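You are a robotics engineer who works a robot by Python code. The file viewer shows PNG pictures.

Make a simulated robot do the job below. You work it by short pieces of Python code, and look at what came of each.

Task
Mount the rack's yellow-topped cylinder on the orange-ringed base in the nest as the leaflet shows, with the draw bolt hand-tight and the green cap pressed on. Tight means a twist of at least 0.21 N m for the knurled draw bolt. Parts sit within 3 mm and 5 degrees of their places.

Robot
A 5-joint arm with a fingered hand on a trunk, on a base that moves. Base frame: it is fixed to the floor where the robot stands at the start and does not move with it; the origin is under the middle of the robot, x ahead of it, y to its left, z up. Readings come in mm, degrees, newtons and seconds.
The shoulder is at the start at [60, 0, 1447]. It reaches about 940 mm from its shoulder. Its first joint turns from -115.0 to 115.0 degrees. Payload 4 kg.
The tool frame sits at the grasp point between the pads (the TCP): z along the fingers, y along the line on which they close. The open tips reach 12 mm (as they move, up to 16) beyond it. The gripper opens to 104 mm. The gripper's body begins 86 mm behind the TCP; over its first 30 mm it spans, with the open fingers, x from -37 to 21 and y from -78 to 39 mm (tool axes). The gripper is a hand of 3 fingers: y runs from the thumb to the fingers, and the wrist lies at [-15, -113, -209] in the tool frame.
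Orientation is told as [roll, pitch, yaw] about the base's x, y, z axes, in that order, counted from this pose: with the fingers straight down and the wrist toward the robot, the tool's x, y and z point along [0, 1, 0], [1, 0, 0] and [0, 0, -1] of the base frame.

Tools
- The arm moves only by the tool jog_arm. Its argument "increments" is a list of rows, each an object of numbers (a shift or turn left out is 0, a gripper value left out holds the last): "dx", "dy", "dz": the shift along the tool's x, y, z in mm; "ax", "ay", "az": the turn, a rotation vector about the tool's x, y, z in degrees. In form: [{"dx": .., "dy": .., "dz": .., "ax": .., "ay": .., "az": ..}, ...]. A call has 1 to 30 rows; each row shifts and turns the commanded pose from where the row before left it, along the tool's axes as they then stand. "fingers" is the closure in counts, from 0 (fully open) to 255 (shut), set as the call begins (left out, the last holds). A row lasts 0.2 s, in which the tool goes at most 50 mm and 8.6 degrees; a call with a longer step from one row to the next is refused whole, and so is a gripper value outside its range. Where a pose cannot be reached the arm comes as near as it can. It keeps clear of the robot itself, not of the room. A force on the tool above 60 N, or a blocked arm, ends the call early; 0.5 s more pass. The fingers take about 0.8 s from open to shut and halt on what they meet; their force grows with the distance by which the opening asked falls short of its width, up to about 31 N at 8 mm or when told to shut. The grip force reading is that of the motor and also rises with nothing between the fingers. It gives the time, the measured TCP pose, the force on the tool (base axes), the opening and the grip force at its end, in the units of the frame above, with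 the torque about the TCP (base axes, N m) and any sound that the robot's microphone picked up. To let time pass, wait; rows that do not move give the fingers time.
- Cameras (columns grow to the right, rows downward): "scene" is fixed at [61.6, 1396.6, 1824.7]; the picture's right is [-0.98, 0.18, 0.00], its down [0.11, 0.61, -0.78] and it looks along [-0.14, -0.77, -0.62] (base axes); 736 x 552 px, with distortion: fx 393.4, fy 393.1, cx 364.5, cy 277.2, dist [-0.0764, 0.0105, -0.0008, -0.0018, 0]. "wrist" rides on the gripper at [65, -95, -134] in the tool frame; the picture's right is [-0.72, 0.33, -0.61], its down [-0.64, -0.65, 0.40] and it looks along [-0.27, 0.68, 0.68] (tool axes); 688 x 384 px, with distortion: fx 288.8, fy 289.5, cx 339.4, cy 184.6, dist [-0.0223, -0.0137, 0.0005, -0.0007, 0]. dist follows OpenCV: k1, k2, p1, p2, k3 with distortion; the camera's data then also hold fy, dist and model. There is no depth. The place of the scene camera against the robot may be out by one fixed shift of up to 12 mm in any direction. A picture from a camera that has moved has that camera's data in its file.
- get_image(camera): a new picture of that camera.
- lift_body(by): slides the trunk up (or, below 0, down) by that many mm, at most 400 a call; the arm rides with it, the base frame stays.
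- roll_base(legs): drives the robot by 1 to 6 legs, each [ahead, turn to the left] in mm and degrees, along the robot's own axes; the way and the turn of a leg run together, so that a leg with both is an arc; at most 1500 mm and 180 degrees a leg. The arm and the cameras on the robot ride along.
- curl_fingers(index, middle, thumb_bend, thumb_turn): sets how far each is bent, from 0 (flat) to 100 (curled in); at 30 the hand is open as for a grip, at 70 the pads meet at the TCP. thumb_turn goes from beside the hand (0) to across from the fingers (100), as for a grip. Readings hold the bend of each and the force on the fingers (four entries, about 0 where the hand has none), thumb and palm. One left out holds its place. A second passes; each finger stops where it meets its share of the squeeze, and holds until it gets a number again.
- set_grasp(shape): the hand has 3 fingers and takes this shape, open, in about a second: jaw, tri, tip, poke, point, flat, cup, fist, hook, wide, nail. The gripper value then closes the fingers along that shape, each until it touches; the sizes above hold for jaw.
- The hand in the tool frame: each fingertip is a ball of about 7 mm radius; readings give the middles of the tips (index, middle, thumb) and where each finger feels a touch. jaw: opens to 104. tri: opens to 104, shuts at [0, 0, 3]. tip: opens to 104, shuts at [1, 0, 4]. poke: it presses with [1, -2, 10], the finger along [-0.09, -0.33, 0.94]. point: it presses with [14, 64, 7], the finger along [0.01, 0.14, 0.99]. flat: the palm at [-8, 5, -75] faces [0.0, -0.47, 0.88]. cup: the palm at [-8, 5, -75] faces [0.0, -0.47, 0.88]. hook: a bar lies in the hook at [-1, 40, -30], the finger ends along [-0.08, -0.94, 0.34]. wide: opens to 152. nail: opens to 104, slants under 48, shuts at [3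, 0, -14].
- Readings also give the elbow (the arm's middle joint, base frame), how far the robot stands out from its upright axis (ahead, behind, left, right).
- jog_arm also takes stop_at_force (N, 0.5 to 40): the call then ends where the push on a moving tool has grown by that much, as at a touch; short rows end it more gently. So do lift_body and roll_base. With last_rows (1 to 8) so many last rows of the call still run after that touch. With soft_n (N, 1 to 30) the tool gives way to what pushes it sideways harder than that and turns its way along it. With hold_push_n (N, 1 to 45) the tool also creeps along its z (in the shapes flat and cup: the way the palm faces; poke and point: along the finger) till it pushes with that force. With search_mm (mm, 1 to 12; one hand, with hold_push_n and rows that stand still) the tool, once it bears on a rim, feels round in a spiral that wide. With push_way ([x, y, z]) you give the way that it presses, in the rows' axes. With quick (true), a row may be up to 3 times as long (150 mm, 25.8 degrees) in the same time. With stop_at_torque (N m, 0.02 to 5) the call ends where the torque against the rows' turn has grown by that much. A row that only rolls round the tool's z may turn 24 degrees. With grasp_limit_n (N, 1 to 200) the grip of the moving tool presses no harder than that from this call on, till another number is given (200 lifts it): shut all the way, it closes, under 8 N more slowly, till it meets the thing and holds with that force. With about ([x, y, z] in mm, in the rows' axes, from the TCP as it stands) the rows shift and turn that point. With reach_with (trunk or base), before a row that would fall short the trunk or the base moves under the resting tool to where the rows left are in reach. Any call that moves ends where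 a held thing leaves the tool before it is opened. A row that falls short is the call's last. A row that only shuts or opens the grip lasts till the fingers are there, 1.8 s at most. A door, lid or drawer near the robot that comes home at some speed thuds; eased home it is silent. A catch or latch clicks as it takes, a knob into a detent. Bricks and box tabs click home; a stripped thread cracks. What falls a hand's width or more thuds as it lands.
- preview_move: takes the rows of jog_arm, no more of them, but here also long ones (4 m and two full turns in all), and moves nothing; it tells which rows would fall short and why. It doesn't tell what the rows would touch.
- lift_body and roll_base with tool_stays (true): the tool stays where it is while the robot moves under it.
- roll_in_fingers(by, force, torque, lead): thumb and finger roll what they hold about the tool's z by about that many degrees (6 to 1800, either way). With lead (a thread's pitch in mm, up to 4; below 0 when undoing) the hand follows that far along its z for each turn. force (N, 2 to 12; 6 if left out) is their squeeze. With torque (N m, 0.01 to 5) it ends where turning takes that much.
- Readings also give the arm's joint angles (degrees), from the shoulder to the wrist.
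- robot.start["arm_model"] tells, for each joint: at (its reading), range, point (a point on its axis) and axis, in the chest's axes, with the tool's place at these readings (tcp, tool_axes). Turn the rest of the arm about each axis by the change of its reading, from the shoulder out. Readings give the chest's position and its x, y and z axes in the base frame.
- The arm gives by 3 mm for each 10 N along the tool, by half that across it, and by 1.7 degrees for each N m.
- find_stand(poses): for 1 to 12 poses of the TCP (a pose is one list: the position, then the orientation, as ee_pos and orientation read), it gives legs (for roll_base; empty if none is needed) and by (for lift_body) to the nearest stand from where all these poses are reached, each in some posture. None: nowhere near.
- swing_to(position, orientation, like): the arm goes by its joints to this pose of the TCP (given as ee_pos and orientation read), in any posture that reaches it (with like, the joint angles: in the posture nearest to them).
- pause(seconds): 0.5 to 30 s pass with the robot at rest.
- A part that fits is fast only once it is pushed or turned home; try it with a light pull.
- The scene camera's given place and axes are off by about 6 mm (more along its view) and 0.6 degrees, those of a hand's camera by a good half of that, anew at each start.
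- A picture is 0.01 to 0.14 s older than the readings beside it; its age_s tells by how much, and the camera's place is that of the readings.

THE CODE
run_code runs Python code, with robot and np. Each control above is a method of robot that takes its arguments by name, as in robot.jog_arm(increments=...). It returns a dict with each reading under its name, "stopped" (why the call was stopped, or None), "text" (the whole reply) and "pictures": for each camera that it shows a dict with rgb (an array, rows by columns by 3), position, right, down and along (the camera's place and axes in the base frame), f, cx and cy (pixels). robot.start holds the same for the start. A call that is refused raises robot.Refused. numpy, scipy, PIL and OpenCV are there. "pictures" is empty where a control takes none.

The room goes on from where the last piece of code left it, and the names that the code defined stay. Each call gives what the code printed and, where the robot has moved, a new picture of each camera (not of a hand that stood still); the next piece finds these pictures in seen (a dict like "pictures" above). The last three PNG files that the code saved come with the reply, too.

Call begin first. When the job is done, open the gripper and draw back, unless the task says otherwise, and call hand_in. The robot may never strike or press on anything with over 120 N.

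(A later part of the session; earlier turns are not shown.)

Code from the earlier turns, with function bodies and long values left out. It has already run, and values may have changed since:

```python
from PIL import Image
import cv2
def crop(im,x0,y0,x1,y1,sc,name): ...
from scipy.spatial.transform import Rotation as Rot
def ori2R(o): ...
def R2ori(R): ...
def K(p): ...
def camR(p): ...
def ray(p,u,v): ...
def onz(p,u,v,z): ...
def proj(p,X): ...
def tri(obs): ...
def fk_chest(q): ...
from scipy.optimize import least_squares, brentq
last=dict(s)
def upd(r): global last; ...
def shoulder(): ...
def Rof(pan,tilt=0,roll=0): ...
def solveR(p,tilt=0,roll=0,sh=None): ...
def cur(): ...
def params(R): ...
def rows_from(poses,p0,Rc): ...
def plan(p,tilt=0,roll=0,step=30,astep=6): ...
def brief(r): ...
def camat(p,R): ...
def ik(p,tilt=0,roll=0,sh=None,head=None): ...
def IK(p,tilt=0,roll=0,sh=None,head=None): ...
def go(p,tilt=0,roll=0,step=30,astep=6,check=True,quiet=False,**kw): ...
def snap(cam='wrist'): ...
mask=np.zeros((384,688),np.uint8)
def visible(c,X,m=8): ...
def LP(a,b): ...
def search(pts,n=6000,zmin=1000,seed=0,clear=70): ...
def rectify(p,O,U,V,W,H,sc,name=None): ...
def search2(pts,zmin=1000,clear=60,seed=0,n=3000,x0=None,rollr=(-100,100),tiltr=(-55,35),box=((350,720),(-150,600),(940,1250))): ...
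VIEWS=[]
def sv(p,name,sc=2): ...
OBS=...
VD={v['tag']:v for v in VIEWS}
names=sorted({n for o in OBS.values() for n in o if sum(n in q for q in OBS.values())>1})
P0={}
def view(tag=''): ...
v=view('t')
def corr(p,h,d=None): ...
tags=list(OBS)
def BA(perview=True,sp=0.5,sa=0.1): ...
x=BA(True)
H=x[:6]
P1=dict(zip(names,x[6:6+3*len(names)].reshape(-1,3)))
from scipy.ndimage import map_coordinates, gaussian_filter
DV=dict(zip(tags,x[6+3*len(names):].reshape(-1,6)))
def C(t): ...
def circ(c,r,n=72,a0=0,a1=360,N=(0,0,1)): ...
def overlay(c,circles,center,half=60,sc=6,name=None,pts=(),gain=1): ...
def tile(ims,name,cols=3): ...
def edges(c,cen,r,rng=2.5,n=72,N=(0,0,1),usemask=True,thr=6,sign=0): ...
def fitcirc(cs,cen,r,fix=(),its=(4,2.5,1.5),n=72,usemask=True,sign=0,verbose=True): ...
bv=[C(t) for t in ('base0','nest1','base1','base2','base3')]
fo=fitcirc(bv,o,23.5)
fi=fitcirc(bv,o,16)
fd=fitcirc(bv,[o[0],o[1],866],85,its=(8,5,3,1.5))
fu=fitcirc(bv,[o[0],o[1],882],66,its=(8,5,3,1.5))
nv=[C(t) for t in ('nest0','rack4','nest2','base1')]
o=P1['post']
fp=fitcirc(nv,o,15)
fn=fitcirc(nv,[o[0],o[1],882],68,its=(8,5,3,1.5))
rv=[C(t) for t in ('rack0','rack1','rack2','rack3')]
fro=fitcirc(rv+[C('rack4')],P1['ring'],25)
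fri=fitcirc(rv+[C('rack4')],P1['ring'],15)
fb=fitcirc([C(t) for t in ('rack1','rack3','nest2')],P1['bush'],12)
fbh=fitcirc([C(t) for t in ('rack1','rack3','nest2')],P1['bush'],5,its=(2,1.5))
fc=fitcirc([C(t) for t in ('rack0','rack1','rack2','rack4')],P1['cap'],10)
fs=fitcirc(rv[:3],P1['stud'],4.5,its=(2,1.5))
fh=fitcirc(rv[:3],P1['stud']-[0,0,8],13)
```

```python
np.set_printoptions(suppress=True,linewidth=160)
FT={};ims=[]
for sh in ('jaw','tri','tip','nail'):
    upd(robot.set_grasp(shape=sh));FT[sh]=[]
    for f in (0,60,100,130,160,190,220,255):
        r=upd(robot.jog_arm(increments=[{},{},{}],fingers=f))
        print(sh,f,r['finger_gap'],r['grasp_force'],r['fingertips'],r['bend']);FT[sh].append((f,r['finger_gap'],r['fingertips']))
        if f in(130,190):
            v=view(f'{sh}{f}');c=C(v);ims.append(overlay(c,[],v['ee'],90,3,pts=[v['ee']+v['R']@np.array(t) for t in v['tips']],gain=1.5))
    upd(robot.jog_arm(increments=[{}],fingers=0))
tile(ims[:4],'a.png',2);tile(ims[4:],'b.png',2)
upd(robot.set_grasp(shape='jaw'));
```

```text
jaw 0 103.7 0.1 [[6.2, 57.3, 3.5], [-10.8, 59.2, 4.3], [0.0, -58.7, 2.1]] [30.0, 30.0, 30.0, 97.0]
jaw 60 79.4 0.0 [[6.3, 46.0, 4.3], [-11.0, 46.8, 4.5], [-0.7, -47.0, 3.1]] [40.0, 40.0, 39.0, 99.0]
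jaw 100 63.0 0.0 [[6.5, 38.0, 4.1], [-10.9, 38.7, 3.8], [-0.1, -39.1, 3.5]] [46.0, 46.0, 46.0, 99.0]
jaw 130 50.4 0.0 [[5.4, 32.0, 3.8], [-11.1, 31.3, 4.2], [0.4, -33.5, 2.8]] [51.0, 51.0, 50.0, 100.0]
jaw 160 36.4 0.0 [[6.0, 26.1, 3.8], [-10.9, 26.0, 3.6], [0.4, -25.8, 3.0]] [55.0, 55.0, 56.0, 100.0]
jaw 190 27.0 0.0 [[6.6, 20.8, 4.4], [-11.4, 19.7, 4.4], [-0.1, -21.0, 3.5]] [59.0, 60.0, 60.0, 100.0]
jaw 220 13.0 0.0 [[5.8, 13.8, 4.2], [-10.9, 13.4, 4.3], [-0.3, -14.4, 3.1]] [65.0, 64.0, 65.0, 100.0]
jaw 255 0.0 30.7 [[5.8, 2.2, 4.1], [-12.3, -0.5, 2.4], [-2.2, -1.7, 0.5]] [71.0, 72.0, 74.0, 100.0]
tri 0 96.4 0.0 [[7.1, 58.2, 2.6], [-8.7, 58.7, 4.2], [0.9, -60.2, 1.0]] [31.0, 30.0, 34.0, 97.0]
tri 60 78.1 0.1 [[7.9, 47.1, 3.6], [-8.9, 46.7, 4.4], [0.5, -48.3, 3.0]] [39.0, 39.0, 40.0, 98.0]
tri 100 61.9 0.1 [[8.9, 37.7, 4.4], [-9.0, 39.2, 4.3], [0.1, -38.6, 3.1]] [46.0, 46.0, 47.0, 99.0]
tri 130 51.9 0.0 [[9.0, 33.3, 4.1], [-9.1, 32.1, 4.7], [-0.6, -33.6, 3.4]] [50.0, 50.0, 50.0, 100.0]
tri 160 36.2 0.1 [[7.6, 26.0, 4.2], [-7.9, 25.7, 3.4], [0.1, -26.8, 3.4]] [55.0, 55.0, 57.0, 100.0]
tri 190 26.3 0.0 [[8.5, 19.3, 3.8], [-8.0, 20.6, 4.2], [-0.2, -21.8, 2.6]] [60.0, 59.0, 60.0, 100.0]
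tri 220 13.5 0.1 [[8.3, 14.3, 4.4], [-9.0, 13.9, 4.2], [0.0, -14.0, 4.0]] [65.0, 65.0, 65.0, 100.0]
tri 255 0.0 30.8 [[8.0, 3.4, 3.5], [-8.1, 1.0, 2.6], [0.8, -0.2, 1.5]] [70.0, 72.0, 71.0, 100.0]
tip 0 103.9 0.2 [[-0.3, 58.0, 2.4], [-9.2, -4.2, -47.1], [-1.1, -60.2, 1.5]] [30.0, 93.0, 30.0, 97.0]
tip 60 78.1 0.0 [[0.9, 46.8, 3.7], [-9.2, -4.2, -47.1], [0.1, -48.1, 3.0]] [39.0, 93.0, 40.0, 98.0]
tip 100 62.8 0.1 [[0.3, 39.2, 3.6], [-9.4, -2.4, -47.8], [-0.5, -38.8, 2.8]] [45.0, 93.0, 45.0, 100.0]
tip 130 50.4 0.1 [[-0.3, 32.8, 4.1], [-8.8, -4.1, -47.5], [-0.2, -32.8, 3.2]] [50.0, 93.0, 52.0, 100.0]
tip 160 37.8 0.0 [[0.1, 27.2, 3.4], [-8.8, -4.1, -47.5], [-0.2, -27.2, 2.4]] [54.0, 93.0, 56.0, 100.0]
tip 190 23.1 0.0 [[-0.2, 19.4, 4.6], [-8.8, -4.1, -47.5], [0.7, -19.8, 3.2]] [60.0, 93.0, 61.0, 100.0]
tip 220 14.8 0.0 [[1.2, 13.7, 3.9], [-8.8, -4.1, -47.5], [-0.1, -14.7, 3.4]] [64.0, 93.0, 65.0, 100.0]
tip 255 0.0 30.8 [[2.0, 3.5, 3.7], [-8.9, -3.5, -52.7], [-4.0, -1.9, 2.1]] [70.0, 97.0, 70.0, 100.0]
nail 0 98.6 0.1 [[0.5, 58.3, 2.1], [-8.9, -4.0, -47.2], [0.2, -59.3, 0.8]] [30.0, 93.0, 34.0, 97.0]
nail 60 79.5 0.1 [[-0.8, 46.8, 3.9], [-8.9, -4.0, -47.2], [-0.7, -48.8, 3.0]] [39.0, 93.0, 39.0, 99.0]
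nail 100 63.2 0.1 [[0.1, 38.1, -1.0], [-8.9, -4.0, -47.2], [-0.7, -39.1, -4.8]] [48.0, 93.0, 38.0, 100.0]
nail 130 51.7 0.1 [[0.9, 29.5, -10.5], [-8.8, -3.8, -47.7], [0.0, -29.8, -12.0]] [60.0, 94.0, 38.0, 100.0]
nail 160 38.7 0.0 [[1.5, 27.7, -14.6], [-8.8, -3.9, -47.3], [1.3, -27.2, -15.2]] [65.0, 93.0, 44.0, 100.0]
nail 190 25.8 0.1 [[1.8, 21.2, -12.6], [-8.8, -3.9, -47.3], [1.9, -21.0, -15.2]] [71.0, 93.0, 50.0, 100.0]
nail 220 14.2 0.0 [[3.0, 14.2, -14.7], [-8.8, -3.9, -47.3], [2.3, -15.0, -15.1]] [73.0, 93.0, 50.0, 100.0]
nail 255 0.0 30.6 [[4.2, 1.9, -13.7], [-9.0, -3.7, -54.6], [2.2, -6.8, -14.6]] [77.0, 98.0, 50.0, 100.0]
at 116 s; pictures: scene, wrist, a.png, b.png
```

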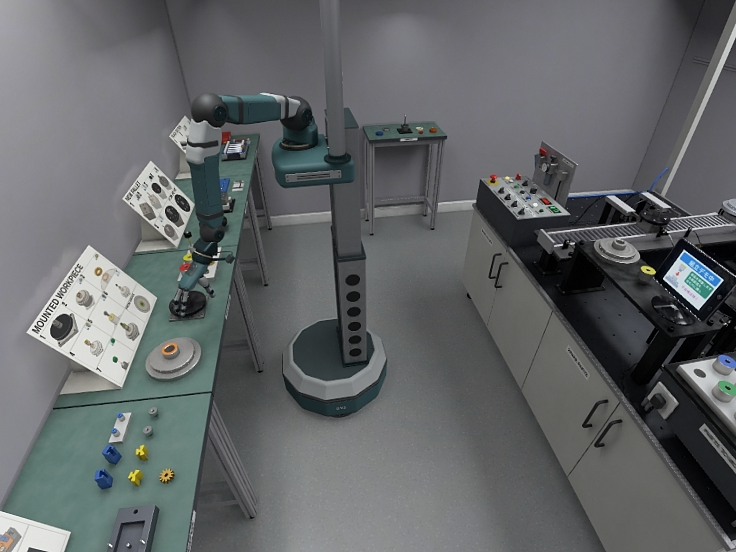

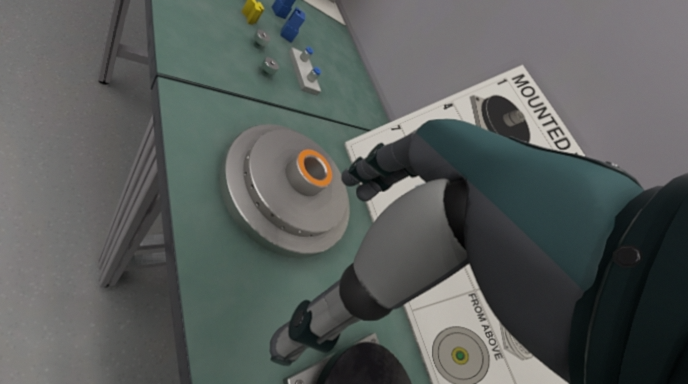

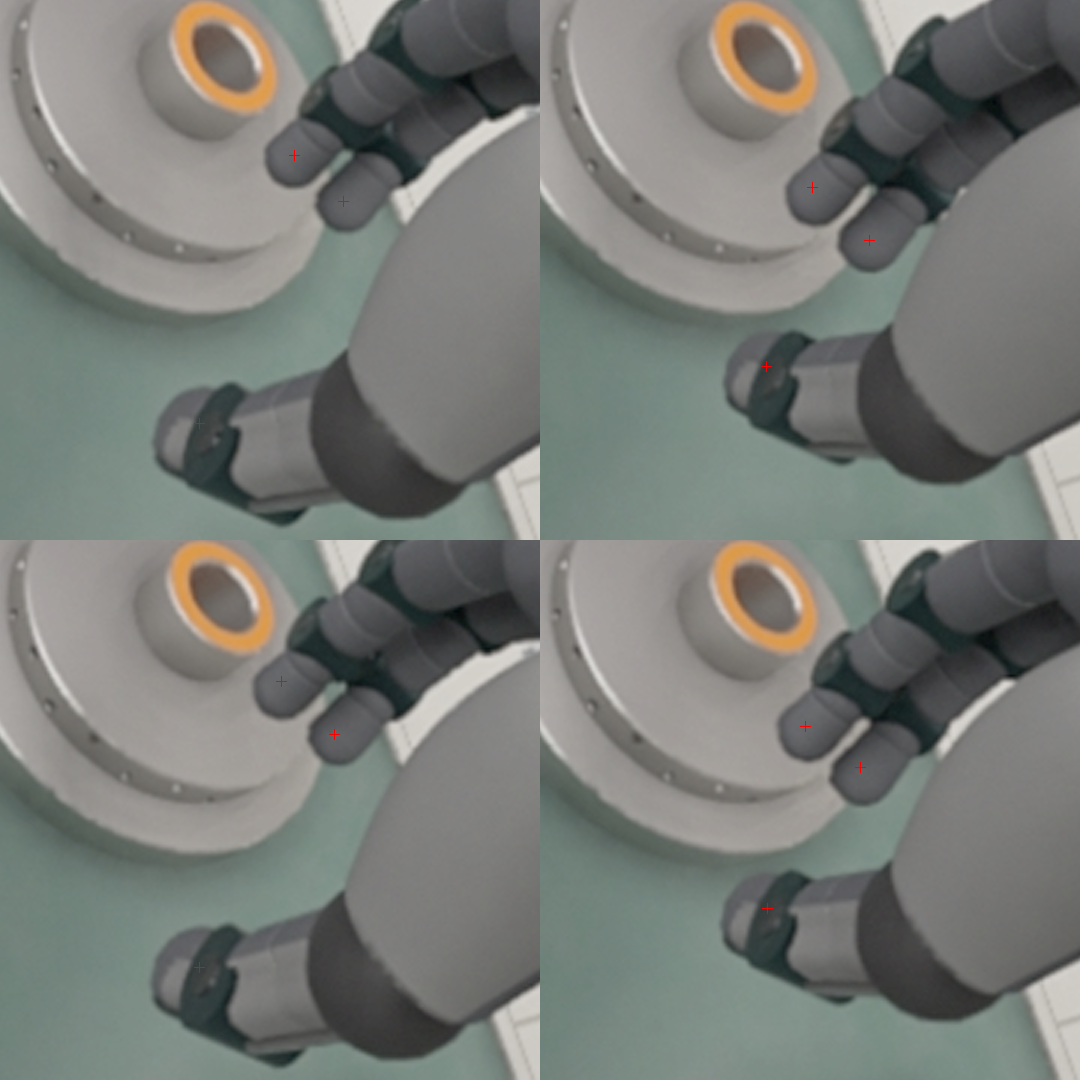

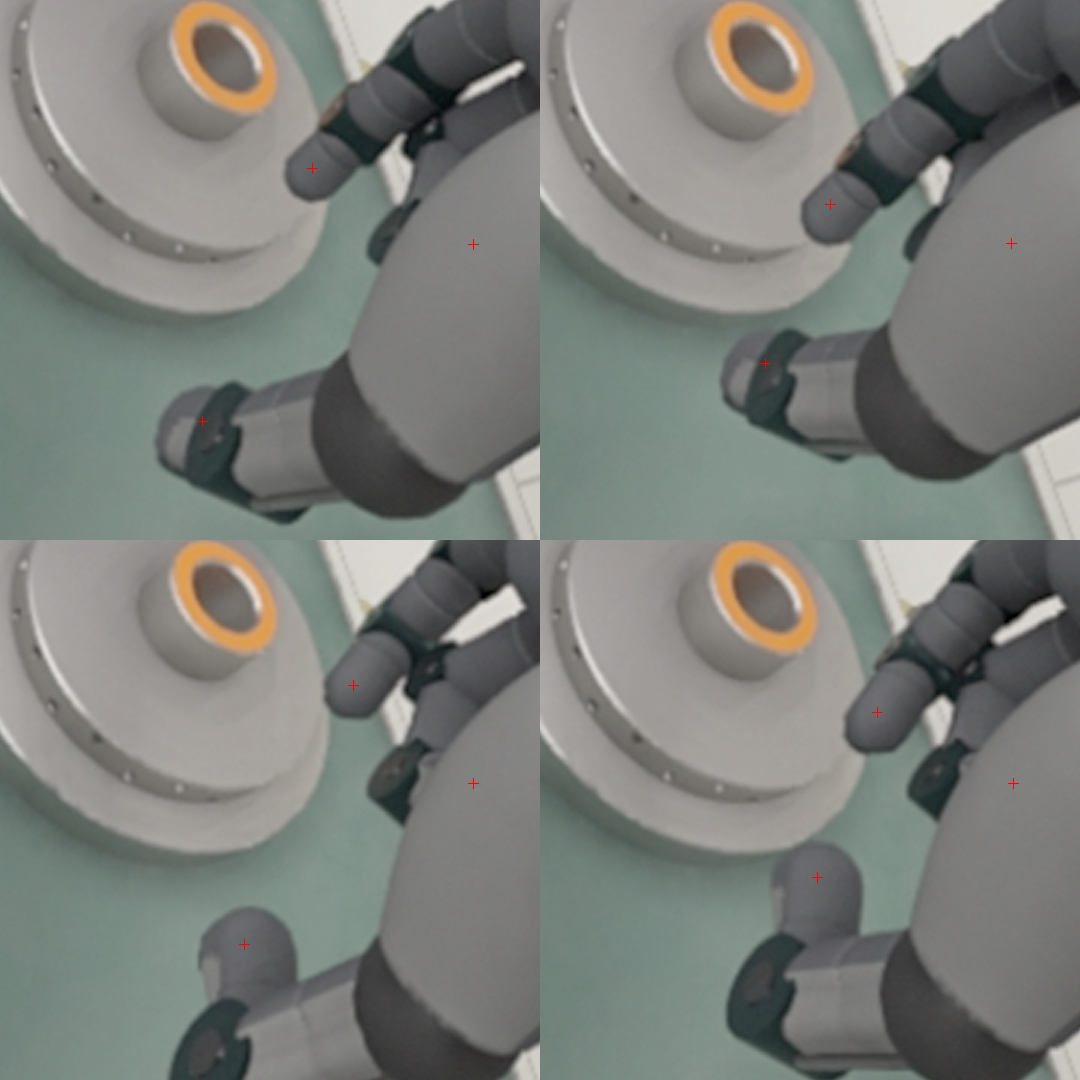

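```python
def settle(t=0.5): return upd(robot.pause(seconds=t))
def goto(p,tilt=0,roll=0,tol=0.6,n=3,step=25,**kw):
    r=go(p,tilt,roll,step=step,quiet=True,**kw)
    if r['stopped']: brief(r);return r
    r=settle()
    for i in range(n):
        p0,Rc=cur();R1,_=solveR(p,tilt,roll)
        if np.linalg.norm(p0-p)<tol and np.degrees(Rot.from_matrix(Rc.T@R1).magnitude())<0.35: break
        go(p,tilt,roll,quiet=True,check=False);r=settle()
    brief(r);return r
BASE=np.array([534.8,503.7,907.5]);POST=np.array([528.1,253.3,914.])
upd(robot.set_grasp(shape='tri'));upd(robot.jog_arm(increments=[{}],fingers=50))
goto([534.8,503.7,990]);goto([534.8,503.7,935])
v=view('preb');c=C(v)
f1=fitcirc([c],[*BASE[:2],867.2],86.3,fix=(2,3));f2=fitcirc([c],[*BASE[:2],905.7],15.1,fix=(2,3))
overlay(c,[(f1[:3],f1[3]),(f2[:3],f2[3])],BASE,130,3,'a.png');
```

```text
{'stopped': None, 'ee_pos': [534.2, 503.4, 989.5], 'orientation': [-0.1, 0.0, 45.5], 'contact_force': [0.8, -0.2, 0.7], 'moment': [-0.01, 0.02, 0.04], 'finger_gap': 82.6, 'grasp_force': 0.1, 'joint angles': [-45.4, 80.5, 0.0, 63.9, 0.0, -1.5, -0.2]}
{'stopped': None, 'ee_pos': [537.0, 503.6, 935.6], 'orientation': [0.3, -0.3, 45.2], 'contact_force': [0.0, 0.1, 0.4], 'moment': [0.02, 0.0, 0.0], 'finger_gap': 82.6, 'grasp_force': 0.0, 'joint angles': [-45.4, 90.3, 0.0, 53.5, 0.0, -1.1, 0.3]}
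[536.21 503.89 867.2   86.3 ] n [44] mad 0.28
[535.87 503.42 905.7   15.1 ] n [61] mad 0.2
at 130 s; pictures: scene, wrist, a.png
```

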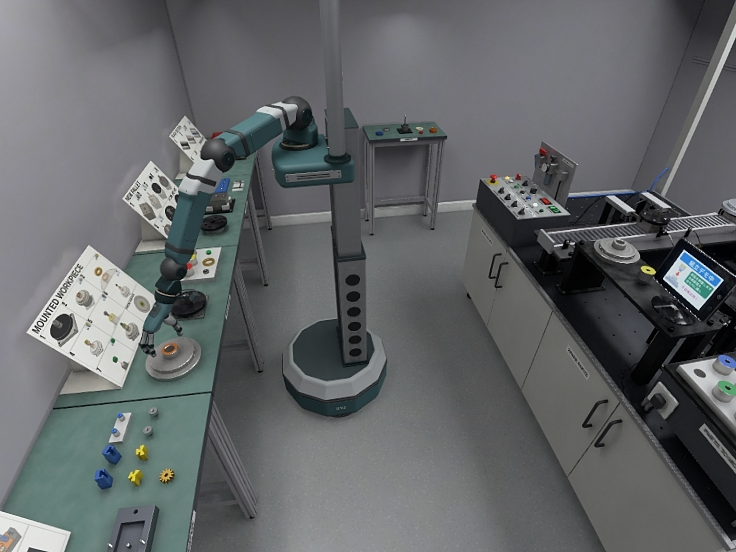

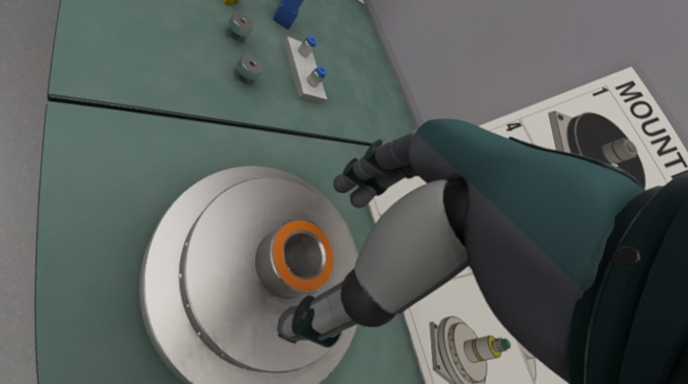

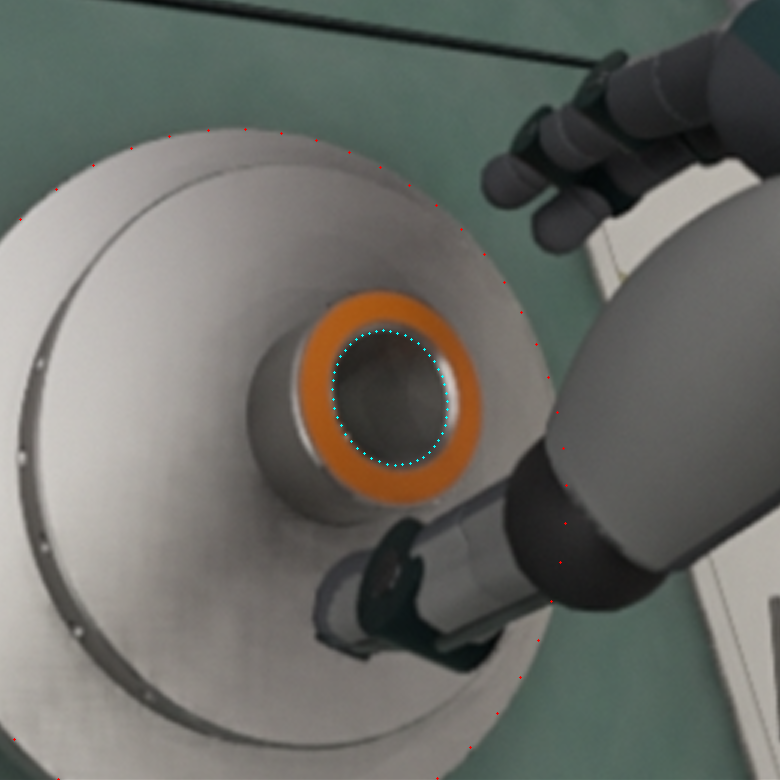

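```python
def step(d,n=1,**kw):
    p0,Rc=cur();d=np.array(d,float)
    x0=params(Rc);_,pa=solveR(p0,x0[1],x0[2]);poses=[]
    for i in range(1,n+1):
        pp=p0+d*i/n;_,pb=solveR(pp,x0[1],x0[2]);poses.append((pp,Rot.from_euler('z',pb-pa,degrees=True).as_matrix()@Rc))
    return upd(robot.jog_arm(increments=rows_from(poses,p0,Rc),**kw))
for d in [(0,0,0),(-1,0,0),(-1,0,0),(-1,0,0),(-1,0,0),(-1,0,0),(1,0,0),(1,0,0),(1,0,0),(1,0,0),(0,0,0),(0,0,-1),(0,0,-1),(0,0,-1)]:
    step(d);v=view('t');c=C(v)
    f2=fitcirc([c],[*BASE[:2],905.7],15.1,fix=(2,3),verbose=False)
    print(d,v['ee'],last['orientation'],np.round(f2[:2],2),np.round(f2[:2]-v['ee'][:2],2),v['q'])
```

```text
(0, 0, 0) [537.  503.6 935.6] [0.3, -0.3, 45.2] [535.85 503.42] [-1.15 -0.18] [-45.4, 90.3, 0.0, 53.5, 0.0, -1.1, 0.3]
(-1, 0, 0) [536.4 503.1 934.7] [0.3, -0.3, 45.2] [535.5 503.8] [-0.9  0.7] [-45.4, 90.2, 0.0, 53.9, 0.0, -1.3, 0.3]
(-1, 0, 0) [534.3 504.  934.9] [0.3, -0.3, 45.2] [535.53 503.51] [ 1.23 -0.49] [-45.5, 90.0, 0.0, 54.2, 0.0, -1.4, 0.4]
(-1, 0, 0) [532.9 505.  933.7] [0.3, -0.3, 45.2] [533.86 502.69] [ 0.96 -2.31] [-45.5, 89.9, 0.0, 54.5, 0.0, -1.7, 0.4]
(-1, 0, 0) [532.9 505.  933.7] [0.3, -0.3, 45.2] [533.85 502.68] [ 0.95 -2.32] [-45.5, 89.9, 0.0, 54.5, 0.0, -1.7, 0.4]
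(-1, 0, 0) [531.7 504.  934.8] [0.3, -0.3, 45.2] [536.48 502.37] [ 4.78 -1.63] [-45.6, 89.8, 0.0, 54.9, 0.0, -1.9, 0.4]
(1, 0, 0) [531.7 504.2 934.5] [0.4, -0.3, 45.2] [536.51 502.28] [ 4.81 -1.92] [-45.6, 89.9, 0.0, 54.7, 0.0, -1.9, 0.4]
(1, 0, 0) [532.5 503.2 934.2] [0.3, -0.3, 45.2] [534.35 502.71] [ 1.85 -0.49] [-45.5, 90.0, 0.0, 54.4, 0.0, -1.7, 0.4]
(1, 0, 0) [534.2 503.8 933.9] [0.3, -0.3, 45.2] [535.18 502.13] [ 0.98 -1.67] [-45.4, 90.3, 0.0, 53.9, 0.0, -1.4, 0.3]
(1, 0, 0) [534.8 503.  934.1] [0.1, -0.3, 45.2] [537.12 503.24] [2.32 0.24] [-45.3, 90.3, 0.0, 53.9, 0.0, -1.4, 0.2]
(0, 0, 0) [534.8 503.  934.1] [0.1, -0.3, 45.2] [537.08 503.19] [2.28 0.19] [-45.3, 90.3, 0.0, 53.9, 0.0, -1.4, 0.2]
(0, 0, -1) [534.7 503.3 933.9] [0.1, -0.3, 45.2] [537.16 503.17] [ 2.46 -0.13] [-45.4, 90.4, 0.0, 53.8, 0.0, -1.4, 0.3]
(0, 0, -1) [534.3 502.9 931.6] [0.2, -0.3, 45.2] [535.3  502.59] [ 1.   -0.31] [-45.4, 90.6, 0.0, 53.4, 0.0, -1.3, 0.3]
(0, 0, -1) [534.3 502.9 931.6] [0.2, -0.3, 45.2] [535.26 502.62] [ 0.96 -0.28] [-45.4, 90.6, 0.0, 53.4, 0.0, -1.3, 0.3]
at 143 s; pictures: scene, wrist
```

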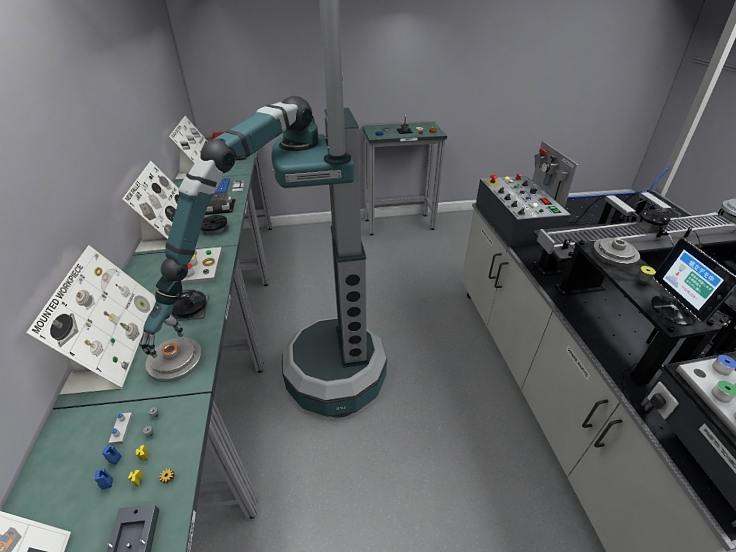

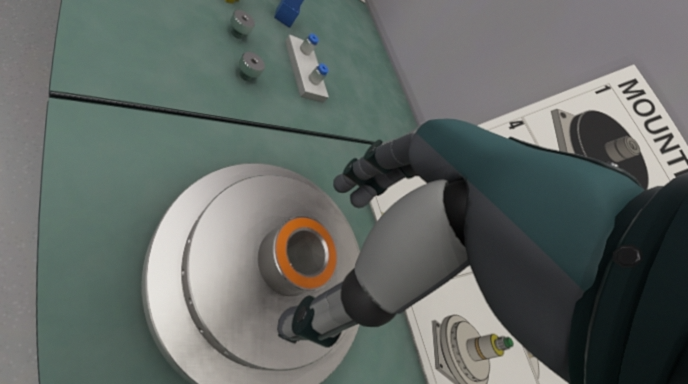

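```python
good=VIEWS[12:]
CPs=np.array([v['R'].T@(v['position']-v['ee']) for v in VIEWS]);print(CPs.mean(0),CPs.std(0))
CRm=Rot.from_matrix([v['R'].T@camR(v) for v in good]).mean().as_matrix();print(np.round(CRm.T,4))
CHEST=np.array(last['chest position']);print(CHEST,last['chest axes'],last['robot x, y, heading'])
def FKw(q):
    T=fk_chest(q);return T[:3,3]+CHEST,T[:3,:3]
de=[];dc=[]
for v in VIEWS:
    p,R=FKw(v['q']);de.append(v['ee']-p);dc.append(v['position']-(p+R@np.array([64.3,-94.7,-134.5])))
    if v in VIEWS[:0]:pass
print(np.round(np.array(de)[-15:],1).T);print(np.round(np.array(dc)[-15:],1).T)
CP=CPs.mean(0);CR=CRm
for v in VIEWS[-15:]:
    p,R=FKw(v['q']);c=camat(p,R);c['rgb']=v['rgb'];c=corr(c,H)
    f2=fitcirc([c],[*BASE[:2],905.7],15.1,fix=(2,3),verbose=False);print(np.round(p,2),np.round(f2[:2],2),np.round(f2[:2]-p[:2],2),np.round(np.degrees(Rot.from_matrix(R@v['R'].T).as_rotvec()),2))
```

```text
[  63.75913717  -94.82617217 -134.75144943] [1.06044284 0.77959354 0.6232123 ]
[[-0.7191  0.3264 -0.6135]
 [-0.6408 -0.653   0.4037]
 [-0.2688  0.6834  0.6787]]
[  -0.5    0.8 1446.7] [[1.0, 0.0, 0.0], [0.0, 1.0, -0.0002], [0.0, 0.0002, 1.0]] [-0.2, 2.7, -0.2]
[[ 1.5  1.5  2.1  1.1  0.   0.   0.9  0.4 -0.3  0.2 -0.1 -0.1  0.8 -0.4 -0.4]
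 [-1.5 -1.5 -0.8 -0.5  0.8  0.8  0.2 -0.1 -0.9  0.3  0.4  0.4 -0.1 -1.4 -1.4]
 [ 0.5  0.5  0.5 -0.1 -1.3 -1.3  0.6  0.3 -0.2  0.7  0.9  0.9  1.3 -0.9 -0.9]]
[[ 1.2  1.2  1.4  1.4 -0.1 -0.1  2.2  1.8 -0.3  1.4  1.2  1.2  2.1  1.5  1.5]
 [-0.6 -0.6 -0.2 -0.4 -1.2 -1.2 -1.8 -1.9 -1.2 -1.2 -1.  -1.  -1.5 -1.8 -1.8]
 [ 0.1  0.1  0.7  0.  -0.2 -0.2  0.4  0.3 -0.3 -0.1  2.3  2.3  2.6 -0.7 -0.7]]
[535.52 505.07 935.11] [534.54 503.87] [-0.98 -1.2 ] [-0.07 -0.09 -0.04]
[535.52 505.07 935.11] [534.55 503.88] [-0.98 -1.19] [-0.07 -0.09 -0.04]
[534.34 503.87 934.25] [533.92 503.06] [-0.42 -0.82] [-0.14 -0.02 -0.04]
[533.2  504.52 935.03] [533.77 503.27] [ 0.57 -1.25] [-0.1   0.02 -0.02]
[532.85 504.17 935.  ] [534.96 503.42] [ 2.1  -0.75] [-0.03 -0.05 -0.02]
[532.85 504.17 935.  ] [534.95 503.4 ] [ 2.1  -0.77] [-0.03 -0.05 -0.02]
[530.78 503.78 934.15] [533.73 503.47] [ 2.95 -0.31] [-0.1   0.02  0.08]
[531.32 504.33 934.17] [534.58 503.83] [ 3.26 -0.5 ] [-0.1  -0.12  0.08]
[532.81 504.12 934.41] [535.27 503.64] [ 2.46 -0.48] [-0.03 -0.05 -0.02]
[533.97 503.5  933.24] [534.31 502.62] [ 0.35 -0.87] [-0.14 -0.02 -0.04]
[534.87 502.61 933.23] [534.51 502.86] [-0.37  0.25] [-0.04  0.08 -0.06]
[534.87 502.61 933.23] [534.45 502.78] [-0.43  0.18] [-0.04  0.08 -0.06]
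[533.92 503.45 932.65] [533.34 503.31] [-0.58 -0.13] [ 0.    0.12 -0.04]
[534.73 504.26 932.5 ] [534.77 504.06] [ 0.04 -0.21] [ 0.   -0.02 -0.04]
[534.73 504.26 932.5 ] [534.74 504.07] [ 0.01 -0.2 ] [ 0.   -0.02 -0.04]
at 143 s; pictures: none, as the robot has not moved
```

```python
OFF=np.array([0.0,0.0,0.0])
def cur():
    p,R=FKw(last['joint angles']);return 0.5*(p+OFF)+0.5*np.array(last['ee_pos'],float),ori2R(last['orientation'])
def C(v):
    v=VD[v] if isinstance(v,str) else v
    if v.get('tag') in DV: return corr(v,H,DV[v['tag']])
    p,_=FKw(v['q']);R=v['R'];pe=0.4*(p+OFF)+0.3*v['ee']+0.3*(v['position']-R@CP)
    c=camat(pe,R);c['rgb']=v['rgb'];c=corr(c,H);c['p']=pe;c['R']=R;return c
def goto(p,tilt=0,roll=0,tol=0.9,n=1,step=25,**kw):
    r=go(p,tilt,roll,step=step,quiet=True,**kw)
    if r['stopped']: brief(r);return r
    r=settle()
    for i in range(n):
        p0,Rc=cur();R1,_=solveR(p,tilt,roll)
        if np.linalg.norm(p0-p)<tol and np.degrees(Rot.from_matrix(Rc.T@R1).magnitude())<0.45: break
        go(p,tilt,roll,quiet=True,check=False);r=settle()
    brief(r);return r
def full(r):
    print(r['text'])
r=goto([534.6,503.5,897],step=8,stop_at_force=6)
F0=np.array(settle(1)['contact_force']);print(F0)
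r=upd(robot.jog_arm(increments=[{},{},{},{},{},{}],fingers=255));full(r)
```

```text
{'stopped': None, 'ee_pos': [532.4, 502.6, 896.3], 'orientation': [0.0, 0.0, 45.3], 'contact_force': [1.2, 0.4, 0.5], 'moment': [0.04, -0.04, -0.01], 'finger_gap': 82.7, 'grasp_force': 0.1, 'joint angles': [-45.4, 97.8, 0.0, 44.4, 0.0, 0.8, 0.1]}
[ 0.9 -0.4  0.5]
time_s: 150.6
ee_pos: [532.6, 502.8, 896.2]
orientation: [0.0, 0.1, 45.3]
contact_force: [0.9, 1.1, -0.3]
mean force: [0.21, 0.45, 0.32]
moment: [-0.04, -0.01, -0.06]
finger_gap: 37.4
grasp_force: 31.0
shape: tri
bend: [54.0, 55.0, 55.0, 100.0]
finger forces: [14.3, 12.9, 0.0, 0.0, 27.9, 0.0]
fingertips: [[9.0, 28.3, 4.7], [-9.9, 26.9, 4.3], [1.5, -29.3, 2.9]]
touch: [[7.9, 23.4, 3.7], [-7.8, 23.0, 4.0], [-0.2, -24.7, 2.4]]
joint angles: [-45.4, 97.9, 0.0, 44.3, 0.0, 0.9, 0.2]
elbow: [293.5, 239.9, 1363.4]
joints allow a turn about the tool's z of: [0.0, 0.0]
trunk travel left (down, up): [-960.0, 30.0]
robot x, y, heading: [-0.2, 2.7, -0.2]
stands out: [592.0, 286.0, 554.0, 326.0]
chest position: [-0.5, 0.9, 1446.7]
chest axes: [[1.0, 0.0001, -0.0001], [-0.0001, 1.0, -0.0004], [0.0001, 0.0004, 1.0]]
at 151 s; pictures: scene, wrist
```

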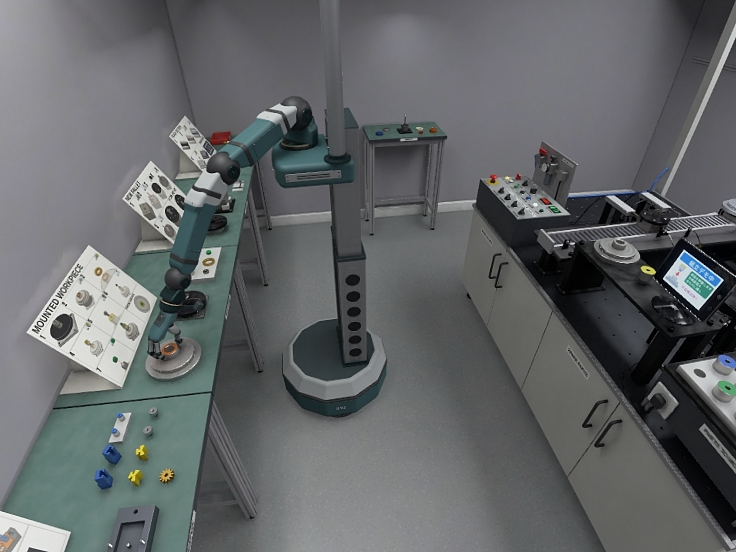

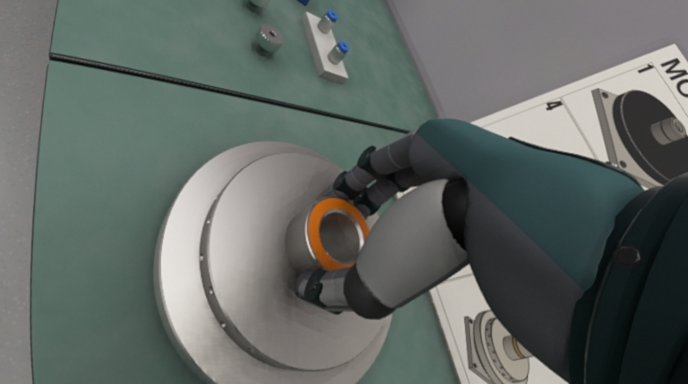

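```python
def fitcirc3(cs,specs,x0,its=(4,2.5,1.5),n=90,free=(0,1,2,3,4),usemask=True,verbose=True):
    # coaxial circles: specs [(dz,r)], x = centre xyz, tilt about x,y (deg)
    x=np.array(list(x0)+[0]*(5-len(x0)),float);free=list(free)
    def nrm(z): return Rot.from_rotvec(np.radians([z[3],z[4],0])).apply([0,0,1.])
    for rng in its:
        N=nrm(x);E=[(c,dz,r,edges(c,x[:3]+dz*N,r,rng,n,N=N,usemask=usemask)) for c in cs for dz,r in specs]
        def f(y):
            z=x.copy();z[free]=y;N=nrm(z)
            return np.concatenate([((proj(c,circ(z[:3]+dz*N,r,n,N=N)[i])-e)*nr).sum(1) for c,dz,r,(i,e,nr) in E if len(i)])
        rr=least_squares(f,x[free],loss='cauchy',f_scale=.4);x[free]=rr.x
    if verbose: print(np.round(x,2),'n',[len(e[3][0]) for e in E],'mad',round(float(np.median(abs(rr.fun))),2))
    return x,[(x[:3]+dz*nrm(x),r,nrm(x)) for dz,r in specs]
BS=[(-1.8,15.1),(-25.2,67.2),(-40.3,86.3)]
v=view('g0');c=C(v);xb,cc=fitcirc3([c],BS,BASE);print('rel',c['R'].T@(xb[:3]-c['p']))
r=step([0,0,12],4);r=settle(1);full(r)
v=view('g1');c=C(v);xb,cc=fitcirc3([c],BS,BASE+[0,0,8],its=(7,4,2.5,1.5));print('rel',c['R'].T@(xb[:3]-c['p']));overlay(c,cc,xb[:3],150,3,'a.png');
```

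```text
[533.83 502.58 908.17   0.24  -0.95] n [41, 48, 45] mad 0.37
rel [ -0.66928793   0.11099881 -11.55164717]
time_s: 153.4
ee_pos: [535.1, 503.1, 903.8]
orientation: [0.1, 0.2, 45.4]
contact_force: [0.0, -0.3, -17.7]
mean force: [0.19, 0.16, -17.7]
moment: [-0.02, -0.03, -0.03]
finger_gap: 35.0
grasp_force: 31.3
shape: tri
bend: [53.0, 54.0, 55.0, 100.0]
finger forces: [14.5, 13.3, 0.0, 0.0, 27.1, 0.1]
fingertips: [[9.5, 28.0, 3.8], [-9.9, 26.9, 4.3], [-0.2, -28.1, 3.6]]
touch: [[9.7, 23.8, 3.8], [-8.0, 24.3, 4.4], [0.2, -23.7, 3.0]]
joint angles: [-45.4, 96.0, 0.0, 47.0, 0.0, 0.2, 0.1]
elbow: [292.7, 238.6, 1373.6]
trunk travel left (down, up): [-960.0, 30.0]
robot x, y, heading: [-0.2, 2.7, -0.2]
stands out: [592.0, 286.0, 554.0, 326.0]
chest position: [2.5, 2.1, 1447.2]
chest axes: [[1.0, 0.0, -0.0012], [0.0, 1.0, -0.0014], [0.0012, 0.0014, 1.0]]
[535.1  502.87 911.68  -0.06  -1.26] n [47, 49, 49] mad 0.29
rel [-0.7034344   0.52104617 -7.93727516]
at 154 s; pictures: scene, wrist, a.png
```

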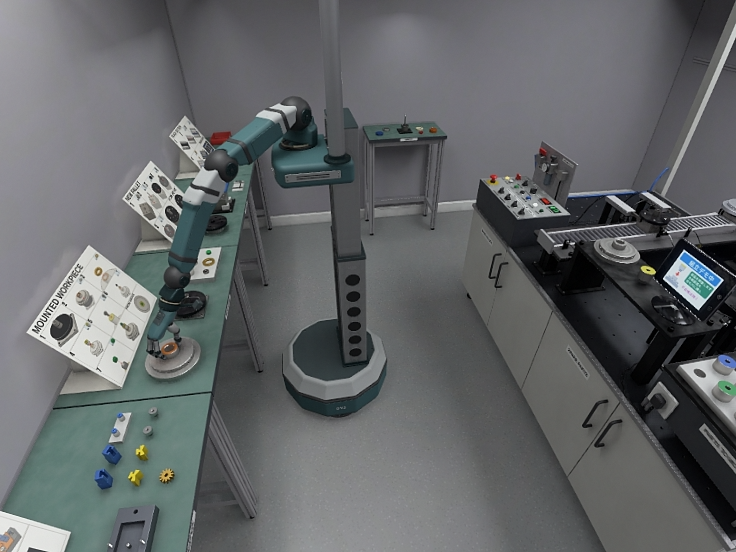

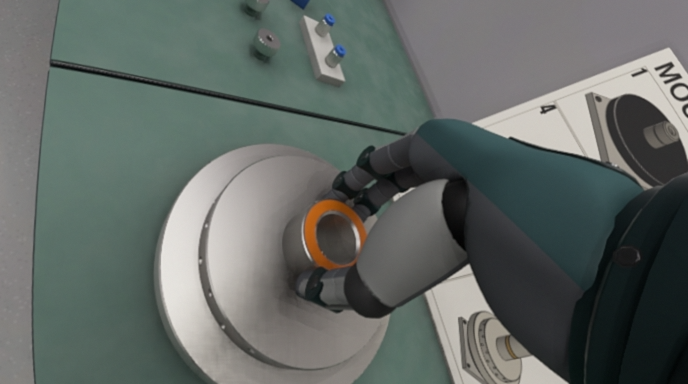

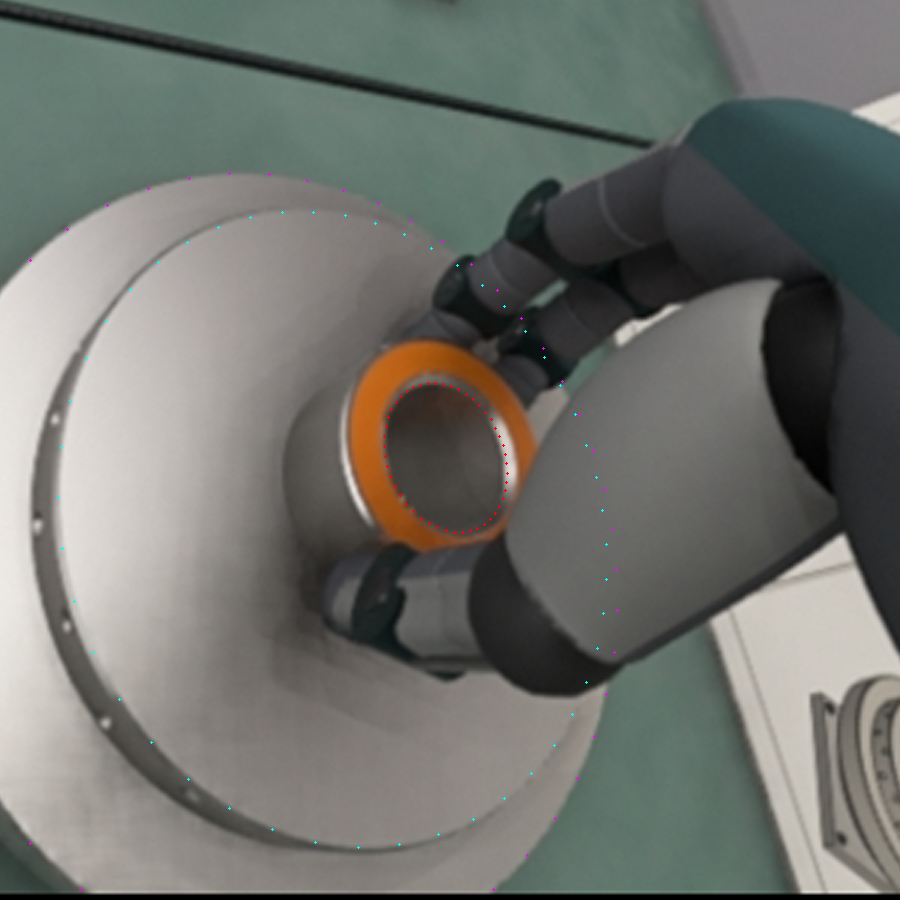

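```python
def FKw(q,ch=None):
    ch=ch or (last['chest position'],last['chest axes'])
    T=fk_chest(q);A=np.array(ch[1]).T;return A@T[:3,3]+np.array(ch[0]),A@T[:3,:3]
def view(tag=''):
    upd(robot.pause(seconds=0.5))
    r=robot.get_image(camera='wrist');p=dict(r['pictures']['wrist'])
    p['tag']=tag;p['ee']=np.array(last['ee_pos']);p['R']=ori2R(last['orientation']);p['q']=last['joint angles'];p['base']=last['robot x, y, heading'];p['tips']=last['fingertips'];p['ch']=(last['chest position'],last['chest axes'])
    VIEWS.append(p);VD[tag]=p;return p
def C(v):
    v=VD[v] if isinstance(v,str) else v
    if v.get('tag') in DV: return corr(v,H,DV[v['tag']])
    p,_=FKw(v['q'],v.get('ch',(CHEST,np.eye(3))));R=v['R'];pe=0.4*(p+OFF)+0.3*v['ee']+0.3*(v['position']-R@CP)
    c=camat(pe,R);c['rgb']=v['rgb'];c=corr(c,H);c['p']=pe;c['R']=R;return c
rel=np.array([-.7,.5,-7.9])
def meas_base(rel):
    c=C(view('g'));xb,cc=fitcirc3([c],BS,c['p']+c['R']@rel,its=(4,2.5,1.5),verbose=False);rel=c['R'].T@(xb[:3]-c['p'])
    print(last['time_s'],np.round(xb,2),'rel',np.round(rel,2),last['mean force'],last['finger forces'],last['touch'] if 'touch' in last else None);return rel,xb
for i in range(3):
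    rel,xb=meas_base(rel);settle(2)
```

```text
154.4 [536.06 503.07 911.3   -0.06  -1.26] rel [-0.68  0.51 -7.9 ] [-0.19, 0.0, -17.7] [14.4, 13.3, 0.0, 0.0, 27.0, 0.0] [[9.4, 24.3, 4.1], [-8.0, 23.8, 4.2], [-0.3, -24.3, 3.4]]
156.9 [535.95 503.06 911.23   0.02  -1.35] rel [-0.61  0.43 -7.89] [-0.2, 0.15, -17.83] [14.5, 13.3, 0.0, 0.0, 27.0, 0.1] [[9.7, 23.3, 3.1], [-8.0, 24.3, 3.5], [-0.1, -24.2, 3.1]]
159.4 [536.03 503.07 911.15   0.03  -1.36] rel [-0.66  0.5  -7.8 ] [0.13, 0.35, -17.92] [14.5, 13.3, 0.1, 0.0, 27.1, 0.0] [[9.3, 24.0, 4.2], [-7.6, 23.8, 4.4], [-0.1, -24.5, 3.4]]
at 161 s; pictures: scene, wrist
```

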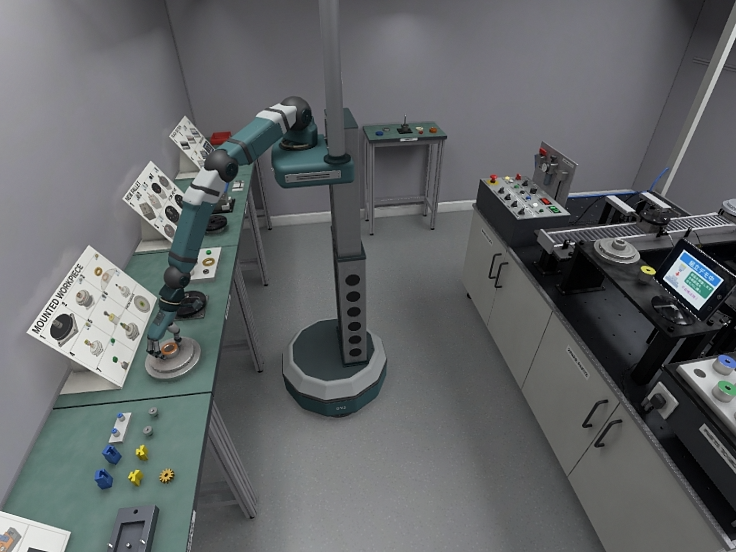

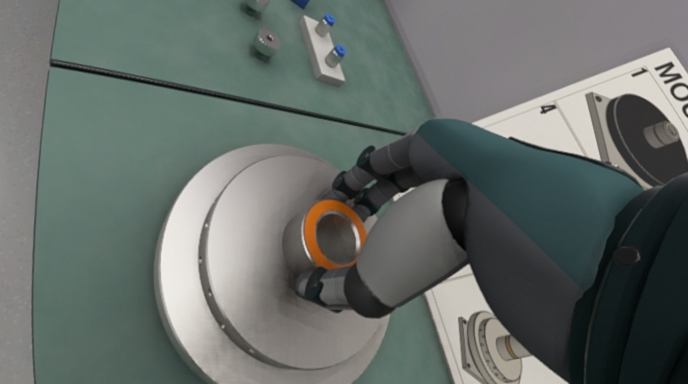

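```python
r=go([535,503,982],step=6);rel,xb=meas_base(rel)
r=go([531,380,982],step=10);rel,xb=meas_base(rel)
c=C(VIEWS[-1]);sv(c,'a.png')
```

```text
{'stopped': None, 'ee_pos': [533.8, 502.5, 987.9], 'orientation': [0.1, 0.2, 45.4], 'contact_force': [0.9, 0.1, -17.6], 'moment': [-0.04, 0.02, 0.01], 'finger_gap': 34.5, 'grasp_force': 31.4, 'joint angles': [-45.4, 80.3, 0.0, 64.5, 0.0, -1.7, 0.1]}
165.8 [534.62 502.06 988.44   0.33  -2.56] rel [-0.48  0.2  -0.42] [-0.07, 0.09, -17.89] [14.7, 13.8, 0.0, 0.1, 26.7, 0.1] [[9.0, 23.8, 4.2], [-9.3, 23.6, 5.1], [-0.6, -24.3, 3.3]]
{'stopped': None, 'ee_pos': [531.9, 380.1, 982.1], 'orientation': [-0.4, -0.1, 37.9], 'contact_force': [0.1, -0.3, -18.4], 'moment': [-0.05, 0.02, 0.0], 'finger_gap': 34.5, 'grasp_force': 31.4, 'joint angles': [-37.5, 72.5, 0.0, 87.8, 0.0, -17.6, -0.5]}
169.2 [532.22 379.98 981.9   -0.09  -1.98] rel [-0.72  0.59  0.74] [-0.3, -0.31, -18.13] [14.9, 13.7, 0.0, 0.1, 26.7, 0.0] [[8.6, 24.6, 4.1], [-9.8, 22.9, 4.5], [1.0, -24.1, 2.9]]
at 169 s; pictures: scene, wrist, a.png
```

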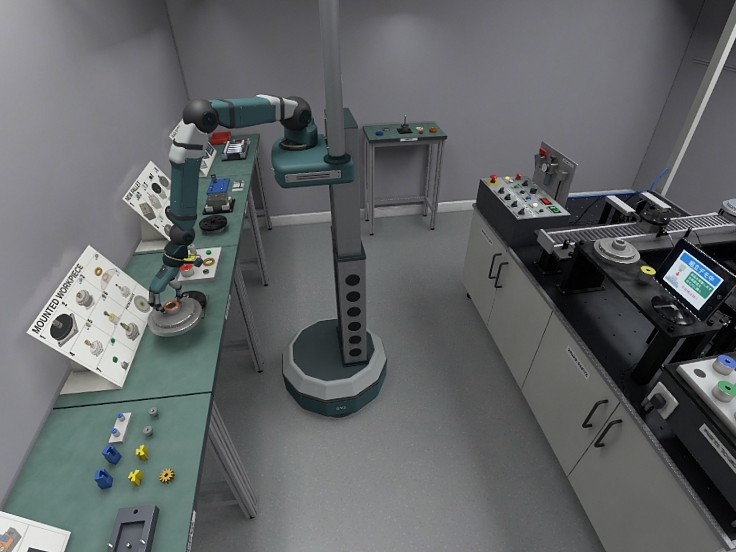

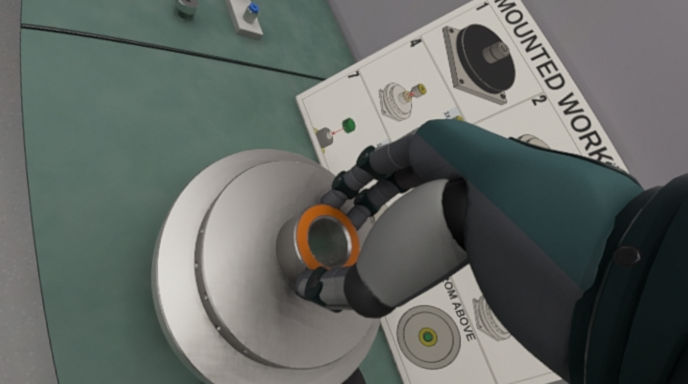

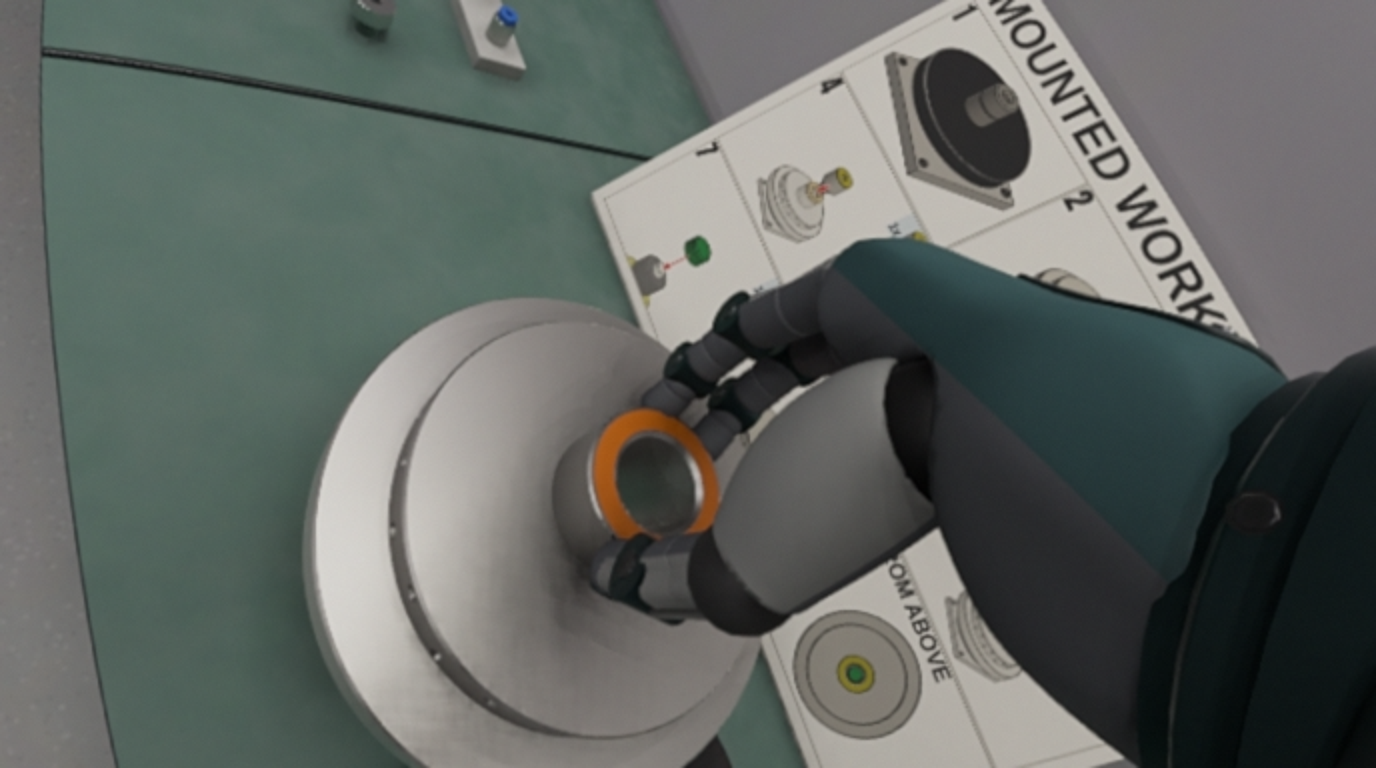

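```python
def smooth(d,n,**kw):
    p0,Rc=cur();d=np.array(d,float);x0=params(Rc);_,pa=solveR(p0,x0[1],x0[2]);poses=[]
    for i in range(1,n+1):
        t=i/n;t=t-np.sin(2*np.pi*t)/(2*np.pi)*0.9
        pp=p0+d*t;_,pb=solveR(pp,x0[1],x0[2]);poses.append((pp,Rot.from_euler('z',pb-pa,degrees=True).as_matrix()@Rc))
    return upd(robot.jog_arm(increments=rows_from(poses,p0,Rc),**kw))
r=smooth([0,0,-3],10);rel,xb=meas_base(rel)
if rel[2]<1.1:
    r=smooth([0,-15,0],14);rel,xb=meas_base(rel)
```

```text
171.8 [532.02 378.54 977.67  -0.    -2.  ] rel [-0.76  0.57  0.79] [0.03, -0.14, -17.92] [14.9, 13.8, 0.1, 0.0, 26.6, 0.0] [[9.3, 24.2, 4.9], [-9.0, 23.6, 5.1], [0.8, -24.3, 3.1]]
175.5 [532.42 364.15 977.    -0.23  -1.79] rel [-0.79  0.62  0.96] [0.31, 0.37, -17.57] [14.9, 13.8, 0.0, 0.0, 26.8, 0.0] [[9.3, 23.6, 3.5], [-9.0, 23.2, 5.2], [1.3, -23.8, 3.6]]
at 176 s; pictures: scene, wrist
```

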